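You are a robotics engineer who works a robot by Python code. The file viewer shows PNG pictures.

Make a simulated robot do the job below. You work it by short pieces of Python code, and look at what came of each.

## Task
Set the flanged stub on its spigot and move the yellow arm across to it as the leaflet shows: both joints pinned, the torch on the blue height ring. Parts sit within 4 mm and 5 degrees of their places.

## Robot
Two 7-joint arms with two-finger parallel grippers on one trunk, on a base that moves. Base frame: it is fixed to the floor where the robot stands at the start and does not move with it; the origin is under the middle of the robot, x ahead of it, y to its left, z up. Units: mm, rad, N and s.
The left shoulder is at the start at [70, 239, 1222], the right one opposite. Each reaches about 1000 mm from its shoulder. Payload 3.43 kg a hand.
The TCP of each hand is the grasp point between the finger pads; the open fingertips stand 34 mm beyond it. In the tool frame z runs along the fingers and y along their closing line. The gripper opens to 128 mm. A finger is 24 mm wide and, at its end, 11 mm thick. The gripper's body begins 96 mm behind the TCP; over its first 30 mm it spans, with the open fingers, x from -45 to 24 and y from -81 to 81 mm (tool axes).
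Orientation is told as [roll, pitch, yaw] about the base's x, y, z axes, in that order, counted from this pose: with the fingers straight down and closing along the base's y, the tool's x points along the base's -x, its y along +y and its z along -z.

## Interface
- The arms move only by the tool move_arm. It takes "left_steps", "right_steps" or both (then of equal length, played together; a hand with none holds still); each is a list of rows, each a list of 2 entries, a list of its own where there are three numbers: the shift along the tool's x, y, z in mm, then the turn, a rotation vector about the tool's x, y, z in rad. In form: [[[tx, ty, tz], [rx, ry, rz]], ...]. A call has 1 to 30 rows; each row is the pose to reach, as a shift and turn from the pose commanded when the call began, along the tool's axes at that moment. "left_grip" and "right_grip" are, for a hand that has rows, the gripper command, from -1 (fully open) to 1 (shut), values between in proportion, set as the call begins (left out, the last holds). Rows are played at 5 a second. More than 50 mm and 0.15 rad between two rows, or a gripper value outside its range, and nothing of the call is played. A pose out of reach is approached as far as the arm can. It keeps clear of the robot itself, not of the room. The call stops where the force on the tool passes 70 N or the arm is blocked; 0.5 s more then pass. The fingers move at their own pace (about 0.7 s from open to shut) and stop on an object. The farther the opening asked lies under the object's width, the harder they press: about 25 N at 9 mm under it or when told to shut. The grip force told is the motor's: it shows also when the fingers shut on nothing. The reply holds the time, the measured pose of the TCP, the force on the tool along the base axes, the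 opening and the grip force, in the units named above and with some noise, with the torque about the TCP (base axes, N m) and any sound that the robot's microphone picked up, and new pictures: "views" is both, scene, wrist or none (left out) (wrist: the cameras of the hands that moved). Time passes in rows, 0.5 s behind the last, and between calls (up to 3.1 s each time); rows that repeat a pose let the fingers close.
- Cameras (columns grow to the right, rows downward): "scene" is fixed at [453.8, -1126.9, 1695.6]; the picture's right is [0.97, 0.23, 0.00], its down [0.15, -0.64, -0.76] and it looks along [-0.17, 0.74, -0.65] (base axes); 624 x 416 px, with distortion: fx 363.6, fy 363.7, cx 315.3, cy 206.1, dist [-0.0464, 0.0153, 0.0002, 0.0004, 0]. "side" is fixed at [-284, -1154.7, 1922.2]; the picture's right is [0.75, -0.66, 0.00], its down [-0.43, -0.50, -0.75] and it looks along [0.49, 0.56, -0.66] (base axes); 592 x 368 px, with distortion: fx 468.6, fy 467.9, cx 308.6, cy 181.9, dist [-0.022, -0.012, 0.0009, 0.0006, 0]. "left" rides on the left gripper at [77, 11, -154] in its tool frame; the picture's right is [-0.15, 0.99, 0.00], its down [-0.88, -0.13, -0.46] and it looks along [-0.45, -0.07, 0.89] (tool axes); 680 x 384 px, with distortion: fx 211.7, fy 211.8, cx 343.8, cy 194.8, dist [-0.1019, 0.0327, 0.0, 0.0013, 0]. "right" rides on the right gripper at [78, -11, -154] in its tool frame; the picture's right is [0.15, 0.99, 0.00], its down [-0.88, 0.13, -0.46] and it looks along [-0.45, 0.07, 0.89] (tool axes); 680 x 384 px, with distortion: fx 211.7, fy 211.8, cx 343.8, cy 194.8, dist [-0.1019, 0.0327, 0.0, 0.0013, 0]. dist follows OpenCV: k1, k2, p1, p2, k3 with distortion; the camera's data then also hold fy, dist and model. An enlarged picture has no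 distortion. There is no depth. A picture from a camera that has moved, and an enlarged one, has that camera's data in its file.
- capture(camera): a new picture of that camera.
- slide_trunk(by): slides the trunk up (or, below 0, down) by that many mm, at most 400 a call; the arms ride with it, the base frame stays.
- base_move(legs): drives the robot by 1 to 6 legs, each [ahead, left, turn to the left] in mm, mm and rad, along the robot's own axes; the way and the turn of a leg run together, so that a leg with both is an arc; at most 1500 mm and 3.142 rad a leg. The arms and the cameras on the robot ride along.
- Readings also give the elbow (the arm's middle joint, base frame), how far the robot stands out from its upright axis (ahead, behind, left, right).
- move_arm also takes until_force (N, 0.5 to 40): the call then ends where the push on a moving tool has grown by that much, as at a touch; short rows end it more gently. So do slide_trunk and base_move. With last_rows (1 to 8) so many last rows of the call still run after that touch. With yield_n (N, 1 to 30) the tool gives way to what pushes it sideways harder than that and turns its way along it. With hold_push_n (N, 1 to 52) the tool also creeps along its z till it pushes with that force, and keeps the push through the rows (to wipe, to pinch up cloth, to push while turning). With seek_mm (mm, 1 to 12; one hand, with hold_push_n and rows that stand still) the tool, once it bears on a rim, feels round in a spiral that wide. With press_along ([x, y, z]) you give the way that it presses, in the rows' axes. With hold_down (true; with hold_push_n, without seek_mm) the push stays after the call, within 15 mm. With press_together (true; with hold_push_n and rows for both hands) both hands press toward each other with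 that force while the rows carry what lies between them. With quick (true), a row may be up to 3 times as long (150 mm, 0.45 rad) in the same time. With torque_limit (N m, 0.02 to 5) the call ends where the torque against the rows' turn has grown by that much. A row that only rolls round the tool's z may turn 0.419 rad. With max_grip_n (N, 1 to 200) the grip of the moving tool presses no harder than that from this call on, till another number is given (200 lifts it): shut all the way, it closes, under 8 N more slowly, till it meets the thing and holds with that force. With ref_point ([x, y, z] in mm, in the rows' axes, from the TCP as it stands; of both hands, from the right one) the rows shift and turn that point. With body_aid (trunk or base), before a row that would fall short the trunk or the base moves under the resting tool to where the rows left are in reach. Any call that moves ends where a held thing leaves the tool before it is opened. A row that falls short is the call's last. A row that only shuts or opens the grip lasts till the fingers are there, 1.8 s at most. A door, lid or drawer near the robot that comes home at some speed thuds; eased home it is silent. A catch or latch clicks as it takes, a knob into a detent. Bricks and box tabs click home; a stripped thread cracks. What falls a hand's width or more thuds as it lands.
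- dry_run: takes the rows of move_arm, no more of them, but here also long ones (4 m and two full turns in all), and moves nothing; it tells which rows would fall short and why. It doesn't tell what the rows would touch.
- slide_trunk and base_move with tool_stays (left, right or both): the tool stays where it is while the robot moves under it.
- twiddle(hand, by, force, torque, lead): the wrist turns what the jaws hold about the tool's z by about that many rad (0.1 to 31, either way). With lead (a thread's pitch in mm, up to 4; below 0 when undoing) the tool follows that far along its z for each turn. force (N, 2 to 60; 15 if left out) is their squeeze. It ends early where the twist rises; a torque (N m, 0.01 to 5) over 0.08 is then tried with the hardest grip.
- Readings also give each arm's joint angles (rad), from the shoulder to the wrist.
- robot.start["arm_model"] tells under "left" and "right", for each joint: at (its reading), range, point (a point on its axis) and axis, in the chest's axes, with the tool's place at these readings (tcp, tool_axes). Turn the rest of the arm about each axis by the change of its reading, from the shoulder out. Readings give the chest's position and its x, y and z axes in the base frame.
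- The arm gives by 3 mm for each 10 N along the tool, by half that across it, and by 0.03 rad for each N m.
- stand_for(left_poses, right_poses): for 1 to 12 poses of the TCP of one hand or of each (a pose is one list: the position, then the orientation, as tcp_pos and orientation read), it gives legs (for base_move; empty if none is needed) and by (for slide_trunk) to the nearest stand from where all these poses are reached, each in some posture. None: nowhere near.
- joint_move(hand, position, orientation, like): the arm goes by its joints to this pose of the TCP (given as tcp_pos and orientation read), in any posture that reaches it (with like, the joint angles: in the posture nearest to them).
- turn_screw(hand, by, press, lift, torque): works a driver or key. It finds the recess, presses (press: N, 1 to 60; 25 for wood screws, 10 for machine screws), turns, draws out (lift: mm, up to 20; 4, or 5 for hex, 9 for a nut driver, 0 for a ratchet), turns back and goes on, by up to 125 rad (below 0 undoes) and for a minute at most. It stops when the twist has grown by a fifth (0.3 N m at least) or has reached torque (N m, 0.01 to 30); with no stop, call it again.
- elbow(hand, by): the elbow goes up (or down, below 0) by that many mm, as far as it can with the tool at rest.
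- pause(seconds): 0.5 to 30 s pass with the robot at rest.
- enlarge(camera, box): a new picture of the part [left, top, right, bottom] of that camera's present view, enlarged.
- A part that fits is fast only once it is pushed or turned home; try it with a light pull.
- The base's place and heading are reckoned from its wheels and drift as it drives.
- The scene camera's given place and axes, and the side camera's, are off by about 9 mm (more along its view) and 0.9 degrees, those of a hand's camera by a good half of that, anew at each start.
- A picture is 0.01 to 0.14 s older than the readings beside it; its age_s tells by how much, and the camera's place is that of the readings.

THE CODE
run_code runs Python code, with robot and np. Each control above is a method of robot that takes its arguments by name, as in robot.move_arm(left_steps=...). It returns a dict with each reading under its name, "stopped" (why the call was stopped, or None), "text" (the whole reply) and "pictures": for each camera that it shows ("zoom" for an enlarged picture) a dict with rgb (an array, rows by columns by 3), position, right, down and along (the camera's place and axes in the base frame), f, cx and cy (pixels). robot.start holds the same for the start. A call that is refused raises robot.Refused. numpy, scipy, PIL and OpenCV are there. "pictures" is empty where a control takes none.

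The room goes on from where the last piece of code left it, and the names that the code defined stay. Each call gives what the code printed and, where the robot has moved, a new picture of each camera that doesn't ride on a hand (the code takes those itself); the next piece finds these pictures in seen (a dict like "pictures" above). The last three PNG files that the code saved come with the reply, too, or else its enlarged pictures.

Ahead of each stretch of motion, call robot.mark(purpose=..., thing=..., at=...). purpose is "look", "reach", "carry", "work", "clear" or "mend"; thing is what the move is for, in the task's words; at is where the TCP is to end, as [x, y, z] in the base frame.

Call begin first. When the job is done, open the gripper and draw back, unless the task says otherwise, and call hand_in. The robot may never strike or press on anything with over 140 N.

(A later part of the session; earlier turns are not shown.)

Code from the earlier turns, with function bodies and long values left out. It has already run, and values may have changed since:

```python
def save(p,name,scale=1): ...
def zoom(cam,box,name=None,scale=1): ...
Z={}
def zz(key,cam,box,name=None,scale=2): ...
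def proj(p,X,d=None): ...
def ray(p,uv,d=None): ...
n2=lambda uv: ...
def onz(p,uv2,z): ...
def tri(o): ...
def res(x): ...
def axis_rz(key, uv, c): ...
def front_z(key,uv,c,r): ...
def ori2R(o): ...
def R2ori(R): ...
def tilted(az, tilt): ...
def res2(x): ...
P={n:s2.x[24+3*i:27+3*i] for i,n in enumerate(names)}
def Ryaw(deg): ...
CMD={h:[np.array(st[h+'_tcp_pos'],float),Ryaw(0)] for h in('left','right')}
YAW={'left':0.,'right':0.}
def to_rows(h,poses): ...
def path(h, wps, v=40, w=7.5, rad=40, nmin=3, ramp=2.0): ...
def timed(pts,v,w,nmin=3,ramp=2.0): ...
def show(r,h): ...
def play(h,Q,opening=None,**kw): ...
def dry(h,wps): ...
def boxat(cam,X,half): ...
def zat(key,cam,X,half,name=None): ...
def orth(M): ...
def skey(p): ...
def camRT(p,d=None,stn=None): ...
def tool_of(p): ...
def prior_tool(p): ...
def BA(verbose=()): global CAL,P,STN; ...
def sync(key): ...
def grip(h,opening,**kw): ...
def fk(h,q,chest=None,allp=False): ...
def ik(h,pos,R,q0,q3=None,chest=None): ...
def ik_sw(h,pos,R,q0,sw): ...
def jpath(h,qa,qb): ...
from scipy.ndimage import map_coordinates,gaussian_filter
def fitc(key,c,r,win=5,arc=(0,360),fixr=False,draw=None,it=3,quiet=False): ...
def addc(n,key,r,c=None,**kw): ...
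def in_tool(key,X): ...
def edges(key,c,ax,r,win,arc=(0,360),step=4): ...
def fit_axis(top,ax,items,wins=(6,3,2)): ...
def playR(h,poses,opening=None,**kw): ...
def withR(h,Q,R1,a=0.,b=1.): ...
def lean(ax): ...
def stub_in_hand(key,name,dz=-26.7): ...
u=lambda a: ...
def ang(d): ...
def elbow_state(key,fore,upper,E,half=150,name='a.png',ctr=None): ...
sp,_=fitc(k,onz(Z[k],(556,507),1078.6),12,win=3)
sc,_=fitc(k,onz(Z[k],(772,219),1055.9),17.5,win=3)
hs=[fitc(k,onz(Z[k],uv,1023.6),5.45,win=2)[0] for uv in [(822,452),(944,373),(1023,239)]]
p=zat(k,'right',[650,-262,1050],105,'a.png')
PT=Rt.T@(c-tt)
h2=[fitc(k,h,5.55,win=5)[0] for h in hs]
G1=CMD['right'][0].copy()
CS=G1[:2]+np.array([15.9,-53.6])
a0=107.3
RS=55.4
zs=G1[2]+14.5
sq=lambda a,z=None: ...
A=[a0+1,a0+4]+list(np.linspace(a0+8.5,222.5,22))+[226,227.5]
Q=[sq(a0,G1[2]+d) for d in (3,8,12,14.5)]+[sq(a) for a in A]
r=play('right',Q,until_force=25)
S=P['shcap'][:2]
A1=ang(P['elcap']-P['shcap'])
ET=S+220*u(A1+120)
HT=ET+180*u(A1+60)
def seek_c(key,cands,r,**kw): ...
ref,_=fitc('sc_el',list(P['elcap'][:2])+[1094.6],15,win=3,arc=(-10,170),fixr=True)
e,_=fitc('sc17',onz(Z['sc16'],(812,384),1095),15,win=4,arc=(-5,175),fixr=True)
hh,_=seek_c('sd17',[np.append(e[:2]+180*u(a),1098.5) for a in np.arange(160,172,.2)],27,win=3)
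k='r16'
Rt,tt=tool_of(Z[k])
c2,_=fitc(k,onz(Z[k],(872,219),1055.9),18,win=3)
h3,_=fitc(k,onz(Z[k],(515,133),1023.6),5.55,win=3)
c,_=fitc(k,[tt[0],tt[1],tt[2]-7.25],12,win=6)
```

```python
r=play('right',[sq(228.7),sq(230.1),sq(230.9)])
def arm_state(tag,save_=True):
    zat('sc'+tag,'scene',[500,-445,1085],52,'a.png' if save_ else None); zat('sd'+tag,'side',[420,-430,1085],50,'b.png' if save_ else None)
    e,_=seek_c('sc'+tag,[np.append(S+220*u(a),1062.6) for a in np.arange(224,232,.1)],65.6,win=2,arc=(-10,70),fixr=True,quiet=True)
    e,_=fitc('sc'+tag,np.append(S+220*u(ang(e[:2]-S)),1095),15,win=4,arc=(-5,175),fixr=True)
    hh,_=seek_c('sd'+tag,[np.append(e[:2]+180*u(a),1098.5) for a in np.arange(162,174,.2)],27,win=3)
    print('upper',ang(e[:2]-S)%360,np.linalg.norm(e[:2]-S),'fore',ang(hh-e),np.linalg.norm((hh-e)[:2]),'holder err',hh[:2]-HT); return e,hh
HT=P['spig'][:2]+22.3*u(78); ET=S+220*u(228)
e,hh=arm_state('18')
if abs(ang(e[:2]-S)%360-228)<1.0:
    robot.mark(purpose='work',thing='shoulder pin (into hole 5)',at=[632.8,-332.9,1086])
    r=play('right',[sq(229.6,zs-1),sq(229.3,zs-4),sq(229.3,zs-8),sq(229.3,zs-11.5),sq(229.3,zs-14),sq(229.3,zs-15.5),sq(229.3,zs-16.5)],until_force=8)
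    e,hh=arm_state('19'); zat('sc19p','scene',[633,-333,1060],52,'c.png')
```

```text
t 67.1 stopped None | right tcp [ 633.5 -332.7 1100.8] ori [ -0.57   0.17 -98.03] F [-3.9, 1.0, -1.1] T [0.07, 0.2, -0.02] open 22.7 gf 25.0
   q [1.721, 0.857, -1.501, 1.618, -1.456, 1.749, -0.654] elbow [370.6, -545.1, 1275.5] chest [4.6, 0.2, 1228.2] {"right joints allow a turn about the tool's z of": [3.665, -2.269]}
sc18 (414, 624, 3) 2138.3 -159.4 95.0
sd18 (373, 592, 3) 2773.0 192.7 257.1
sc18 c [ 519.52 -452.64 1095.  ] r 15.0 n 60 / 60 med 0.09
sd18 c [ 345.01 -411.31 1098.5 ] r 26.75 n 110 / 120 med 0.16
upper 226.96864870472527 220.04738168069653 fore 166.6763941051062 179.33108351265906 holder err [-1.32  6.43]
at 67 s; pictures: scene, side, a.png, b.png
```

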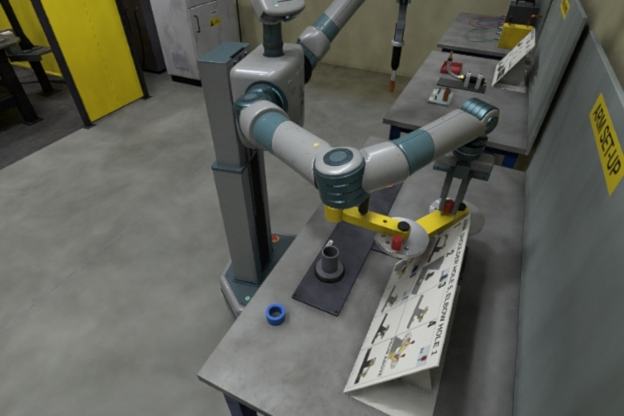

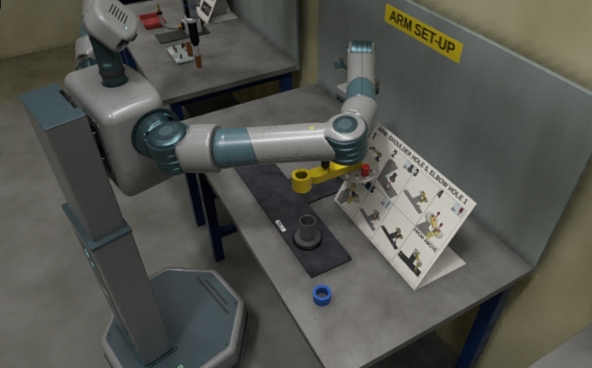

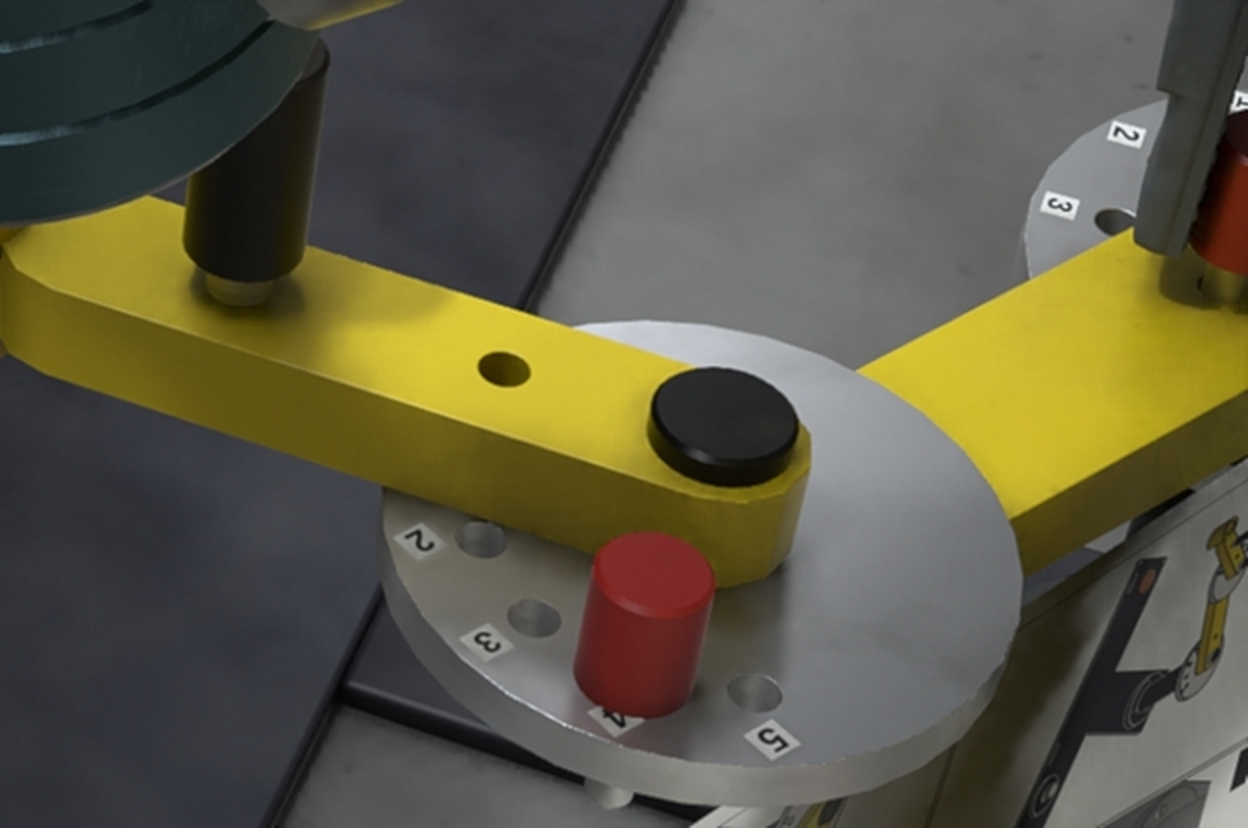

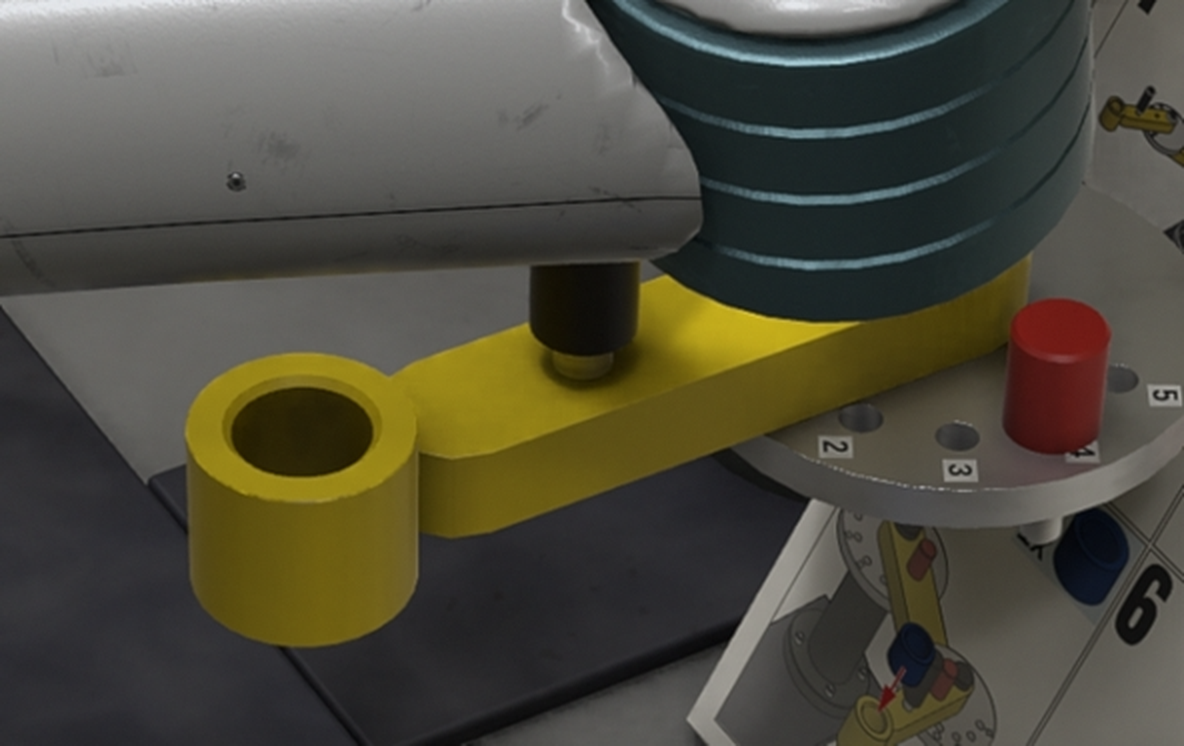

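```python
robot.mark(purpose='work',thing='shoulder pin (into hole 5)',at=[632.8,-332.9,1086])
r=play('right',[sq(231.8,zs-0.3),sq(231.9,zs-1.2),sq(230.9,zs-3.5),sq(230.4,zs-7),sq(230.4,zs-11),sq(230.4,zs-14),sq(230.4,zs-15.5),sq(230.4,zs-16.5)],until_force=9)
e,hh=arm_state('19'); zat('sc19p','scene',[633,-333,1060],52,'c.png');
```

```text
t 69.0 stopped None | right tcp [ 633.4 -333.  1086. ] ori [ -0.11   0.34 -98.43] F [-1.1, 0.7, 3.3] T [0.04, 0.09, -0.04] open 22.7 gf 25.3
   q [1.698, 0.866, -1.504, 1.634, -1.475, 1.723, -0.646] elbow [370.7, -546.6, 1267.6] chest [4.8, 0.0, 1228.3] {"right joints allow a turn about the tool's z of": [3.665, -2.269]}
sc19 (414, 624, 3) 2138.3 -159.4 95.0
sd19 (373, 592, 3) 2773.0 192.7 257.1
sc19 c [ 522.5  -455.37 1095.  ] r 15.0 n 61 / 60 med 0.12
sd19 c [ 347.44 -417.4  1098.5 ] r 26.8 n 104 / 120 med 0.14
upper 228.02271805407375 220.04826511481124 fore 167.76172169782646 179.13281604613658 holder err [1.11 0.34]
sc19p (414, 624, 3) 2128.2 -465.3 172.1
at 69 s; pictures: scene, side, a.png, b.png, c.png
```

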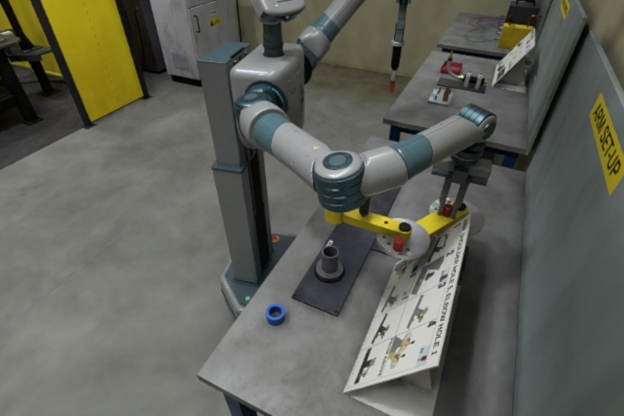

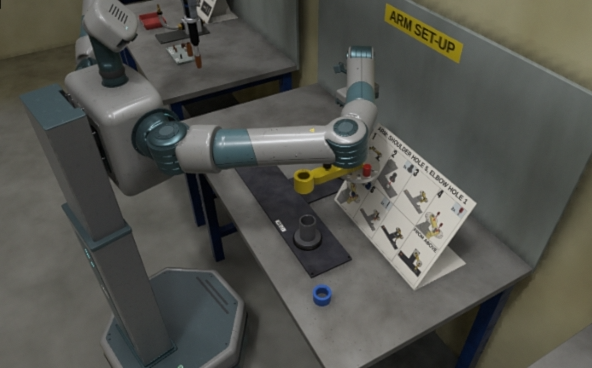

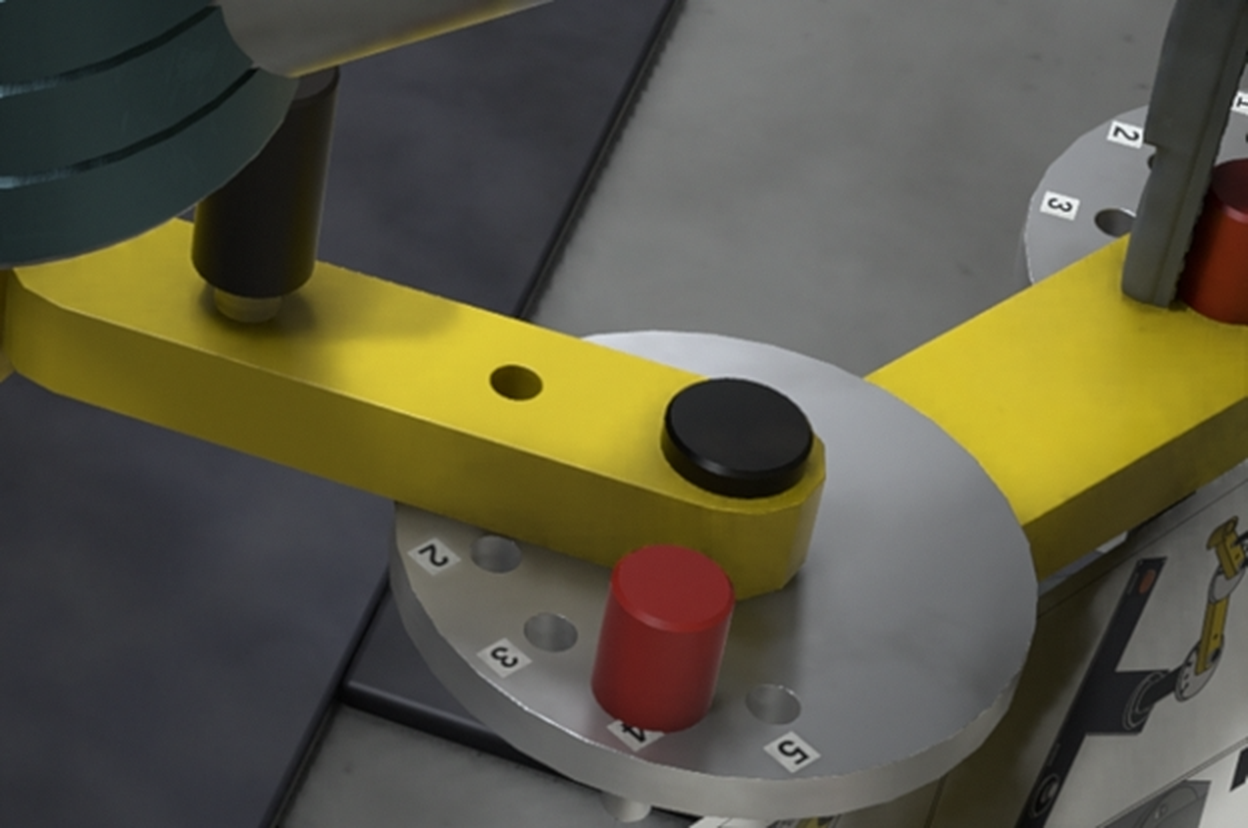

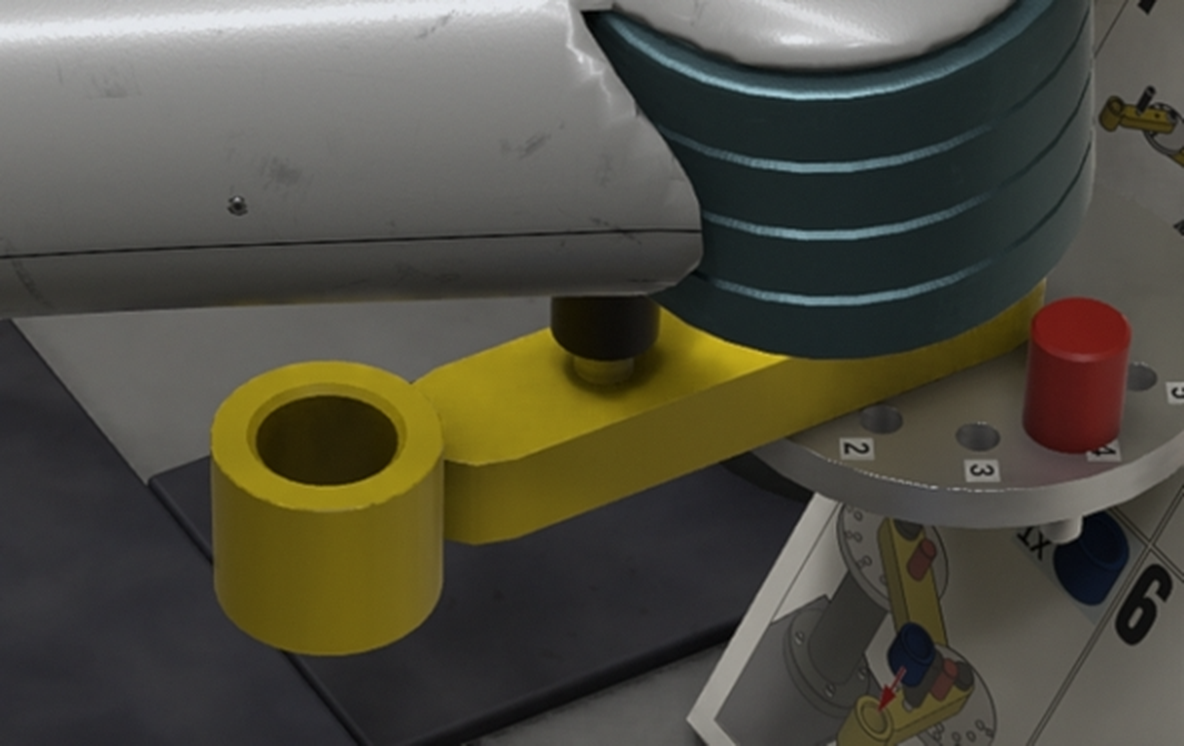

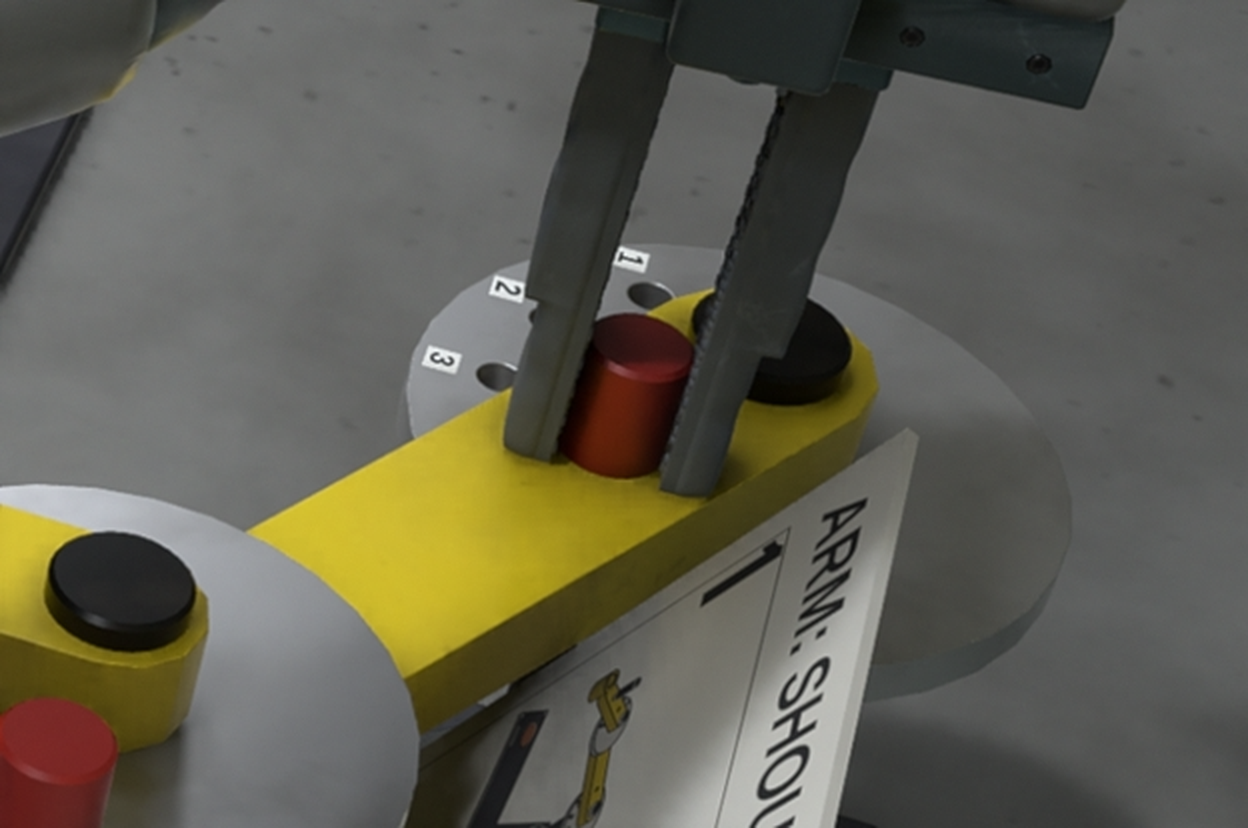

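```python
c0=CMD['right'][0].copy()
robot.mark(purpose='clear',thing='shoulder pin',at=[float(a) for a in c0])
r=grip('right',42)
PP=ET+46*u(258)
robot.mark(purpose='reach',thing='elbow pin',at=[float(PP[0]),float(PP[1]),1099.5])
r=play('right',path('right',[[c0[0],c0[1],1162,YAW['right']],[PP[0],PP[1],1162,252],[PP[0],PP[1],1136,252]],v=36,rad=[30,24]))
k='r17'; p=zat(k,'right',list(ET+15*u(230))+[1085],100,'c.png'); Rt,tt=tool_of(p); print(tt,np.degrees(R2ori(Rt)))
e,hh=arm_state('20')
```

```text
t 69.6 stopped None | right tcp [ 634.1 -333.4 1087. ] ori [  0.     0.34 -98.43] F [-1.3, 0.8, 4.2] T [-0.07, 0.04, -0.04] open 41.4 gf 0.1
   q [1.698, 0.866, -1.504, 1.632, -1.477, 1.723, -0.648] elbow [370.7, -546.6, 1267.6] chest [4.7, 0.4, 1228.3] {'left_mean force': [0.04, -0.03, -5.27], 'right_mean force': [-1.52, 0.92, 3.72], "right joints allow a turn about the tool's z of": [3.665, -2.269]}
t 72.8 stopped None | right tcp [ 513.4 -498.4 1135.8] ori [   0.11    0.17 -108.23] F [0.0, 0.6, 0.1] T [0.01, 0.02, -0.02] open 41.5 gf 0.0
   q [1.878, 1.281, -1.555, 1.81, -1.408, 1.843, -0.7] elbow [216.2, -644.2, 1274.9] chest [4.1, -1.3, 1227.4] {"right joints allow a turn about the tool's z of": [3.665, -2.269]}
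r17 (385, 680, 3) 686.7 340.3 380.6
[ 511.73 -499.16 1135.5 ] [   0.15    0.32 -108.25]
sc20 (414, 624, 3) 2138.3 -159.4 95.0
sd20 (373, 592, 3) 2773.0 192.7 257.1
sc20 c [ 522.72 -455.56 1095.  ] r 15.0 n 50 / 60 med 0.11
sd20 c [ 345.62 -421.31 1098.5 ] r 27.2 n 29 / 120 med 0.32
upper 228.09798905930307 220.0397645596222 fore 169.05490426861303 180.38097569803188 holder err [-0.71 -3.57]
at 73 s; pictures: scene, side, c.png, a.png, b.png
```

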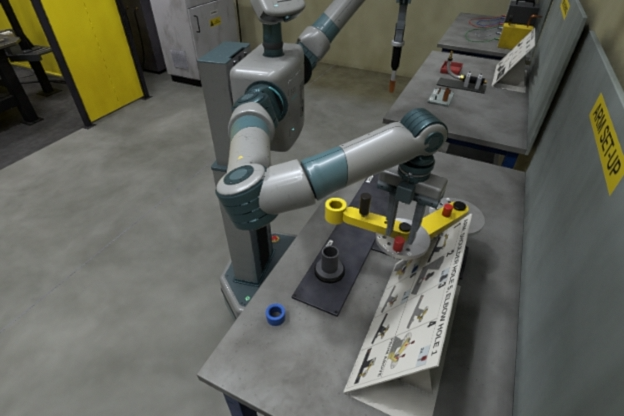

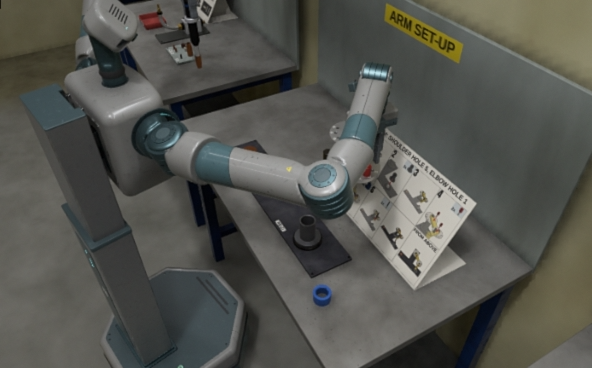

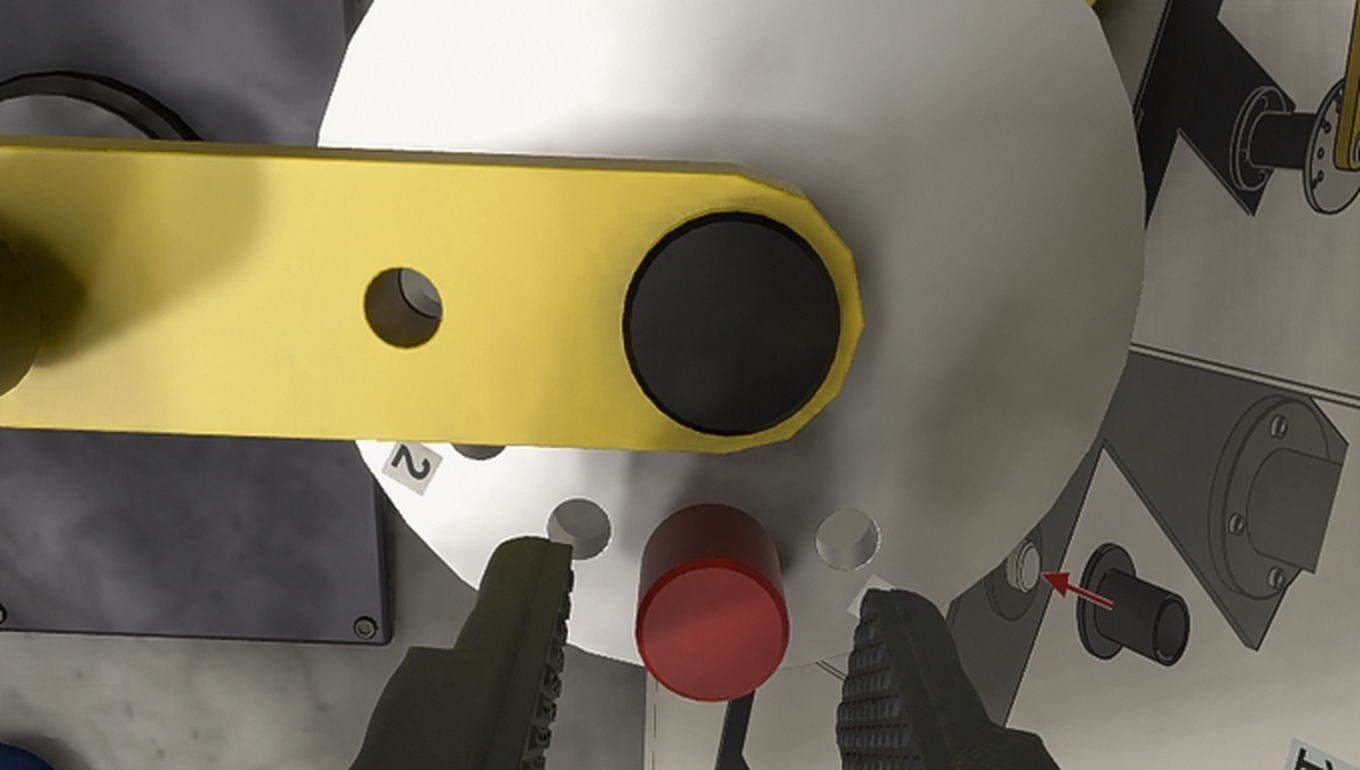

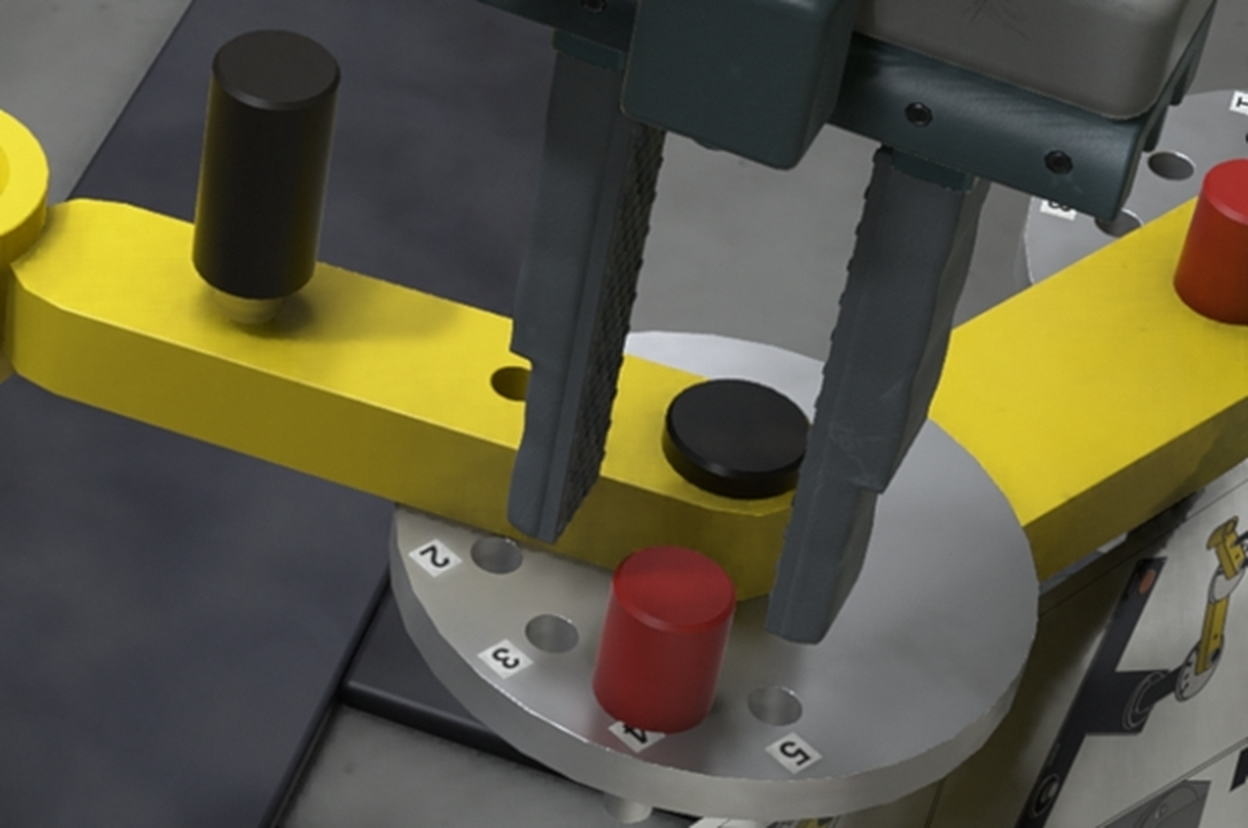

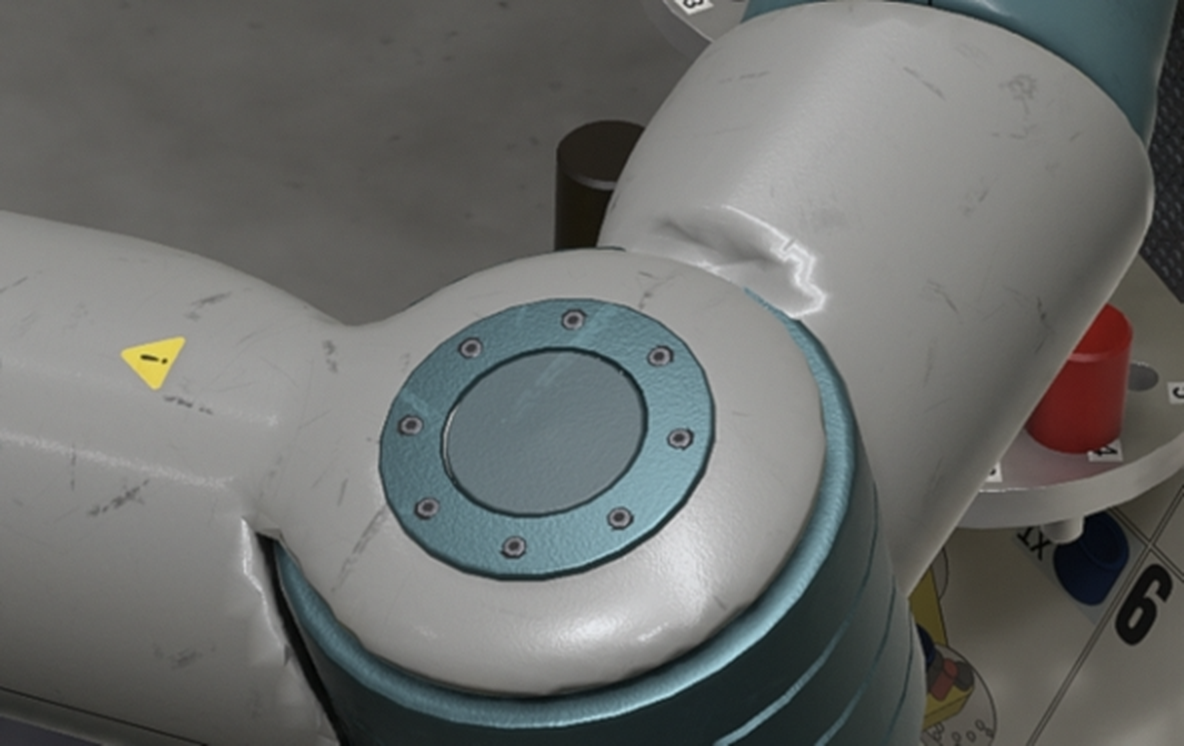

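```python
pp,_=fitc(k,onz(Z[k],(713,630),1091.6),12,win=3); e,_=fitc(k,onz(Z[k],(732,324),1094.6),15,win=3); lh,_=fitc(k,onz(Z[k],(403,308),1089),5.5,win=2)
h5,_=fitc(k,onz(Z[k],(848,539),1062.6),5.45,win=2); h3,_=fitc(k,onz(Z[k],(579,529),1062.6),5.45,win=2)
print(pp-tt,ang(pp-e)%360,ang(lh-e),ang(h3-e)%360,ang(h5-e)%360,e)
CMD['right']=[np.array([tt[0],tt[1],1135.7]),Ryaw(252)]
robot.mark(purpose='reach',thing='elbow pin',at=[float(pp[0]),float(pp[1]),1101])
r=play('right',path('right',[[pp[0],pp[1],1122,252],[pp[0],pp[1],1101,252]],v=14,rad=6))
if not r['stopped'] and np.linalg.norm(r['right_contact_force'])<4: r=grip('right',0)
k='r18'; p=zat(k,'right',list(ET+15*u(230))+[1085],100,'a.png'); Rt,tt=tool_of(p); print(tt)
c,_=fitc(k,[tt[0],tt[1],1091.6],12,win=6); PT=Rt.T@(c-tt); print('pin in tool',PT)
e,_=fitc(k,e,15,win=7); lh,_=fitc(k,np.append(e[:2]+46*u(168),1089),5.5,win=4); print(lh-tt,lh-c)
```

```text
r17 c [ 511.96 -501.4  1091.6 ] r 11.97 n 118 / 120 med 0.04
r17 c [ 521.83 -456.25 1094.6 ] r 15.03 n 121 / 120 med 0.03
r17 c [ 476.46 -446.73 1089.  ] r 5.53 n 121 / 120 med 0.03
r17 c [ 536.12 -499.89 1062.6 ] r 5.38 n 112 / 120 med 0.08
r17 c [ 490.94 -490.38 1062.6 ] r 5.42 n 105 / 120 med 0.04
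[  0.23  -2.23 -43.9 ] 257.6679667557485 168.14974089384035 227.85157990242183 288.1290827046124 [ 521.83 -456.25 1094.6 ]
t 74.2 stopped None | right tcp [ 513.5 -500.  1100.3] ori [   0.11    0.17 -108.23] F [0.2, -0.6, -0.1] T [0.01, 0.0, 0.01] open 41.5 gf 0.1
   q [1.817, 1.302, -1.569, 1.834, -1.445, 1.778, -0.709] elbow [211.6, -644.2, 1264.0] chest [4.1, -1.4, 1227.4] {"right joints allow a turn about the tool's z of": [3.665, -2.269]}
t 74.8 stopped None | right tcp [ 513.5 -500.1 1100.1] ori [   0.      0.17 -108.23] F [1.2, -0.3, -0.2] T [-0.01, 0.01, 0.03] open 22.7 gf 24.9
   q [1.817, 1.3, -1.569, 1.833, -1.443, 1.778, -0.709] elbow [211.6, -644.2, 1264.0] chest [4.0, -1.3, 1227.5] {'left_mean force': [0.05, -0.36, -5.39], 'right_mean force': [-0.02, -0.33, 0.53], "right joints allow a turn about the tool's z of": [3.665, -2.269]}
r18 (385, 680, 3) 687.5 354.5 367.4
[ 513.66 -503.28 1101.19]
r18 c [ 513.24 -504.21 1091.6 ] r 11.19 n 105 / 120 med 0.11
pin in tool [-1.08 -0.1   9.59]
r18 c [ 523.17 -458.06 1094.6 ] r 15.07 n 121 / 120 med 0.03
r18 c [ 477.7  -448.52 1089.  ] r 5.54 n 121 / 120 med 0.05
[-35.96  54.76 -12.19] [-35.54  55.69  -2.6 ]
at 75 s; pictures: scene, side, a.png
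```

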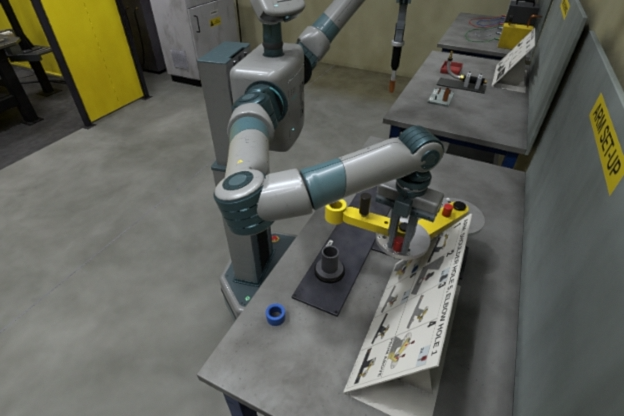

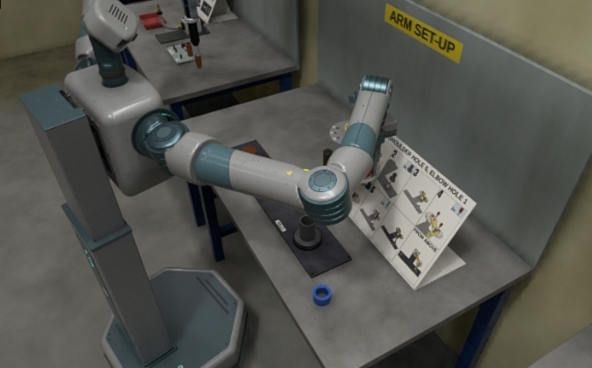

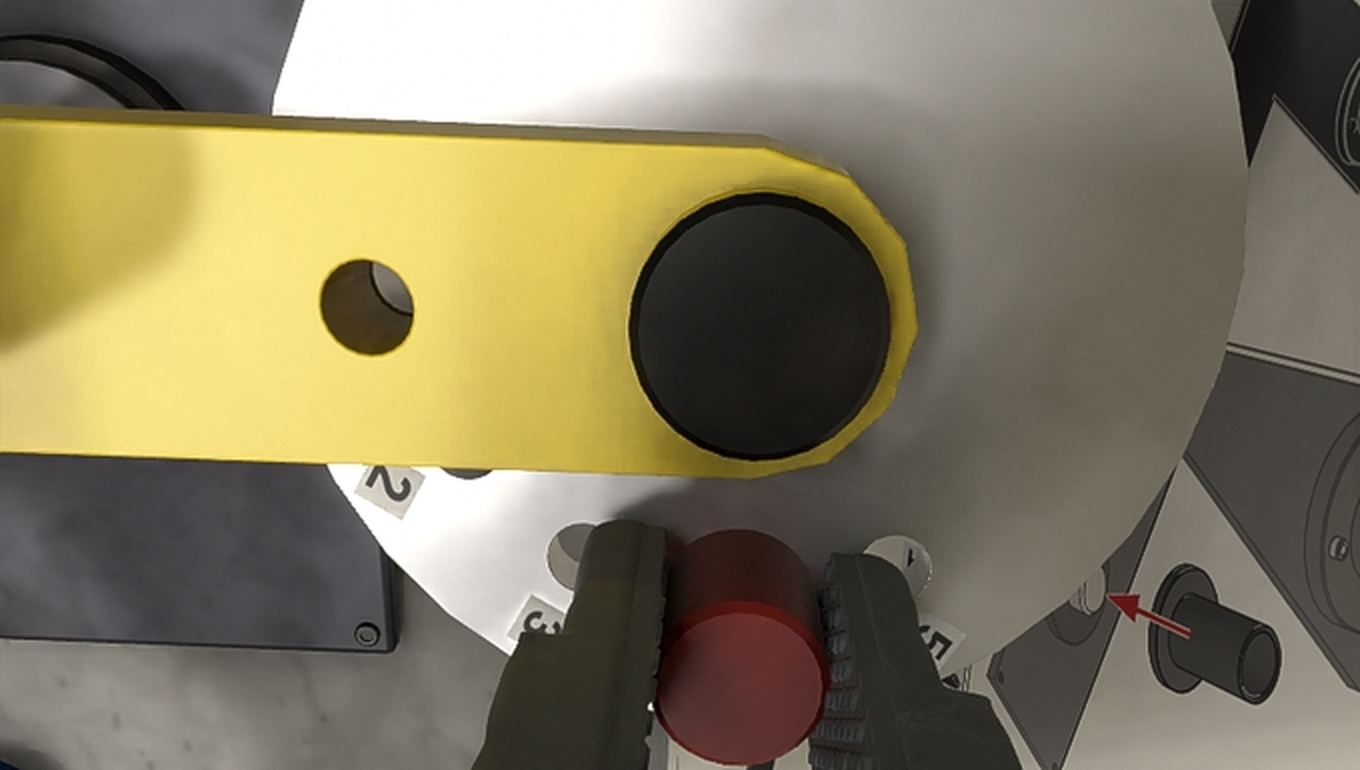

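```python
c0=CMD['right'][0].copy(); T_=c0[:2]+(lh-tt)[:2]-(Ryaw(190)@np.array([-0.4,-0.1,0]))[:2]
robot.mark(purpose='carry',thing='elbow pin',at=[477.5,-445.8,1128])
Q=[np.array([c0[0],c0[1],c0[2]+d,252]) for d in (4,13,26,42)]
Q+=[np.array(list(c0[:2]+(T_-c0[:2])*f)+[z,y]) for f,z,y in [(0.02,1158,247),(0.1,1171,239),(0.25,1178,231),(0.45,1180,223),(0.65,1180,215),(0.82,1178,207),(0.94,1175,199),(0.99,1171.5,193),(1,1170,190)]]
r=play('right',Q)
k='r19'; p=zat(k,'right',list(ET+35*u(168))+[1089],85,'a.png'); Rt,tt=tool_of(p); print(tt)
zat('sc21','scene',[480,-445,1090],52,'b.png'); zat('l11','left',[477,-446,1095],57,'c.png');
```

```text
t 77.9 stopped None | right tcp [ 479.8 -446.1 1169.4] ori [  -0.17   -0.11 -169.82] F [-0.2, 0.5, -0.2] T [-0.02, -0.02, 0.01] open 22.7 gf 24.9
   q [1.993, 1.257, -1.573, 1.955, -1.29, 1.885, 0.565] elbow [219.1, -636.1, 1296.1] chest [4.0, -1.2, 1227.1] {"right joints allow a turn about the tool's z of": [2.443, -3.491]}
r19 (385, 680, 3) 818.7 307.0 359.9
[ 477.89 -446.61 1169.68]
sc21 (414, 624, 3) 2138.3 -111.8 112.8
l11 (385, 680, 3) 1170.0 2015.4 173.3
at 78 s; pictures: scene, side, a.png, b.png, c.png
```

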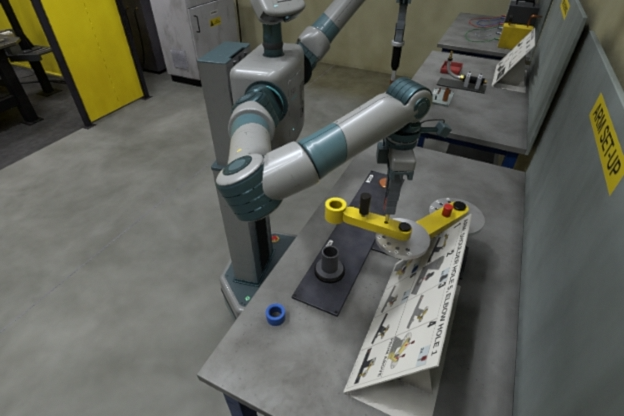

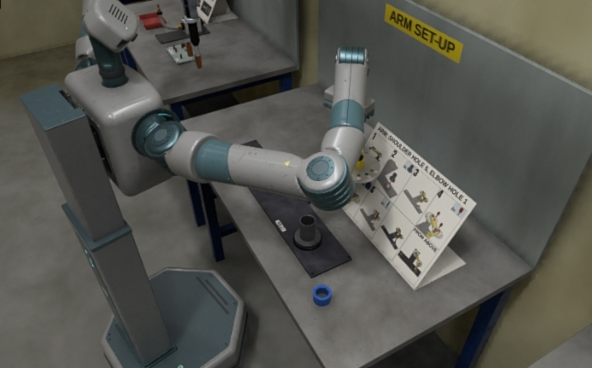

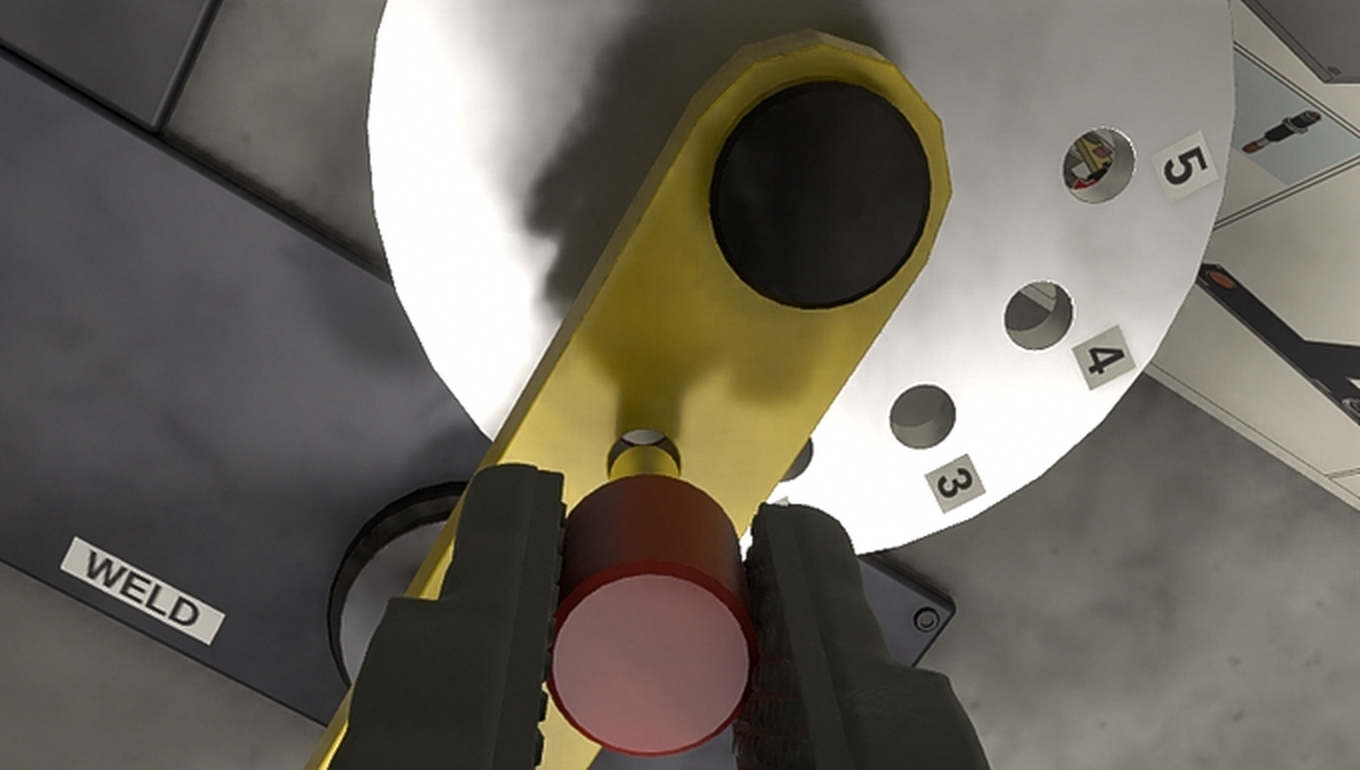

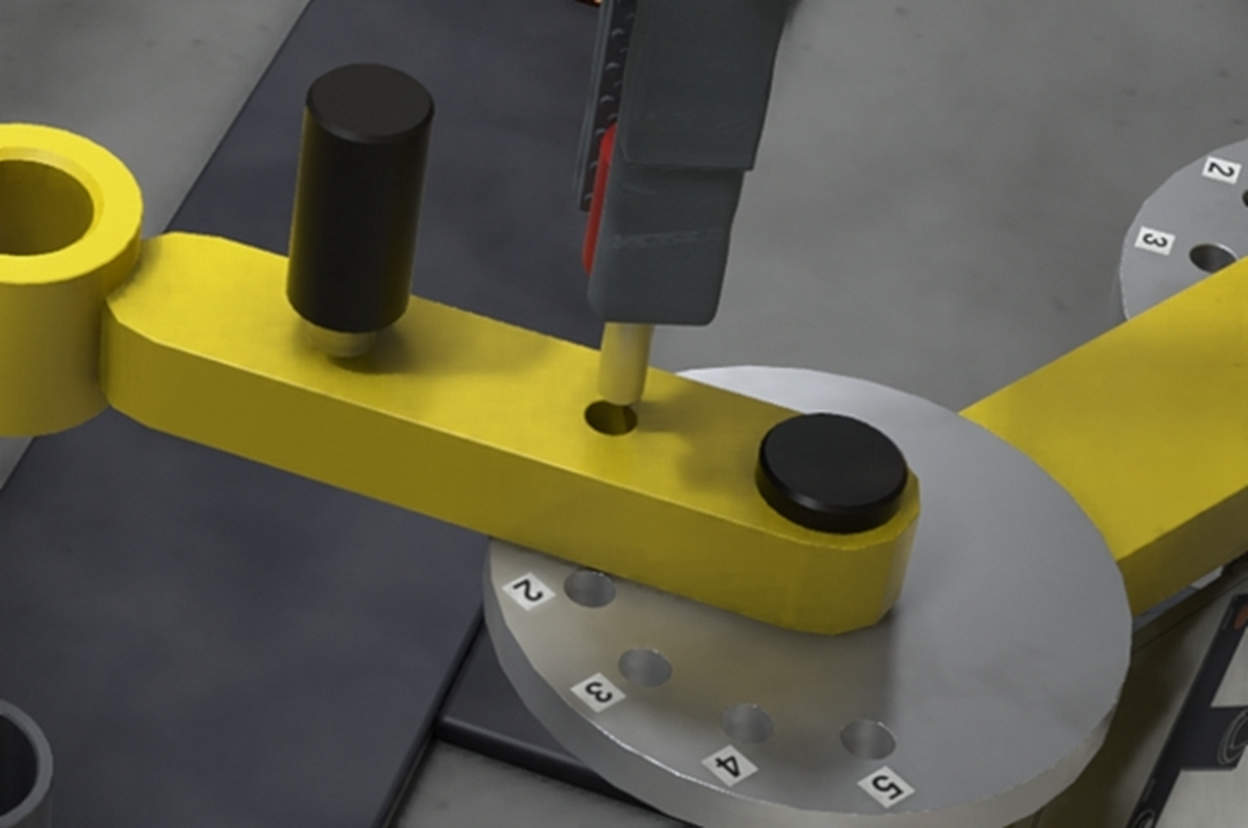

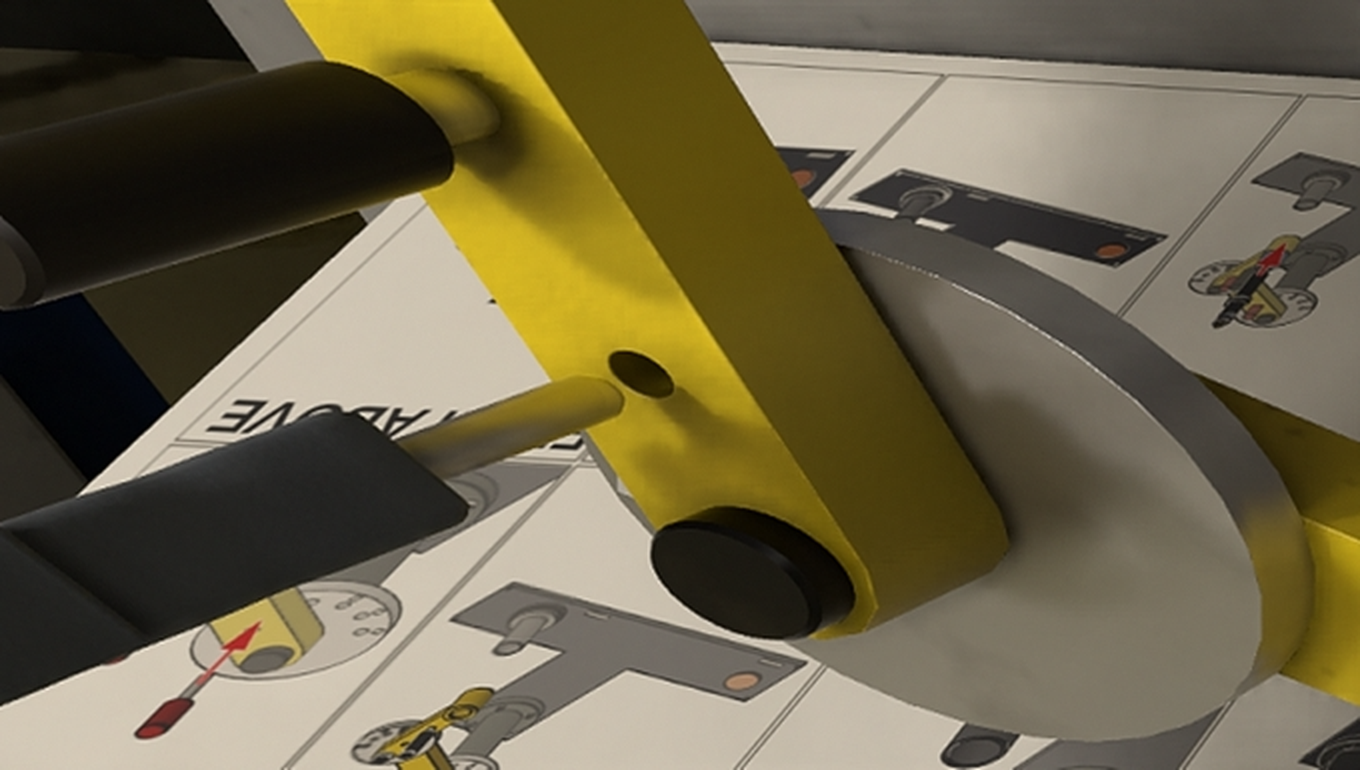

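```python
c0=CMD['right'][0].copy(); tx,ty=c0[0]-1.5,c0[1]-0.3
robot.mark(purpose='work',thing='elbow pin (into hole 1)',at=[477.6,-446,1127])
Q=[np.array([tx,ty,z,190]) for z in (1168,1164,1159,1154,1149,1144,1139,1134,1130,1127.5,1126)]
r=play('right',Q,until_force=8)
def arm_sc(tag,name='b.png'):
    k='sc'+tag; zat(k,'scene',[435,-440,1085],60,name)
    e,_=fitc(k,np.append(ET,1095),15,win=4,arc=(-5,175),fixr=True); hh,_=seek_c(k,[np.append(e[:2]+180*u(a),1098.5) for a in np.arange(165,171,.2)],27,win=3)
    print('upper',ang(e[:2]-S)%360,np.linalg.norm(e[:2]-S),'fore',ang(hh-e),np.linalg.norm((hh-e)[:2]),'holder err',hh[:2]-HT); return e,hh
e,hh=arm_sc('22'); zat('l12','left',[477,-446,1095],57,'c.png');
```

```text
t 80.3 stopped None | right tcp [ 477.1 -447.2 1127.4] ori [  -0.23    0.23 -169.77] F [1.7, -0.2, 3.6] T [-0.01, -0.13, 0.02] open 22.7 gf 24.9
   q [1.918, 1.292, -1.592, 2.007, -1.349, 1.806, 0.564] elbow [211.8, -642.8, 1277.9] chest [4.0, -1.1, 1227.2] {"right joints allow a turn about the tool's z of": [2.443, -3.491]}
sc22 (414, 624, 3) 1873.0 33.7 140.1
sc22 c [ 521.98 -454.9  1095.  ] r 15.0 n 59 / 60 med 0.11
sc22 c [ 345.72 -416.74 1098.5 ] r 27.01 n 118 / 120 med 0.1
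upper 227.8392969762365 220.0455226452584 fore 167.78598235766432 180.3415420163966 holder err [-0.61  1.  ]
l12 (385, 680, 3) 1170.0 2015.4 173.3
at 80 s; pictures: scene, side, b.png, c.png
```

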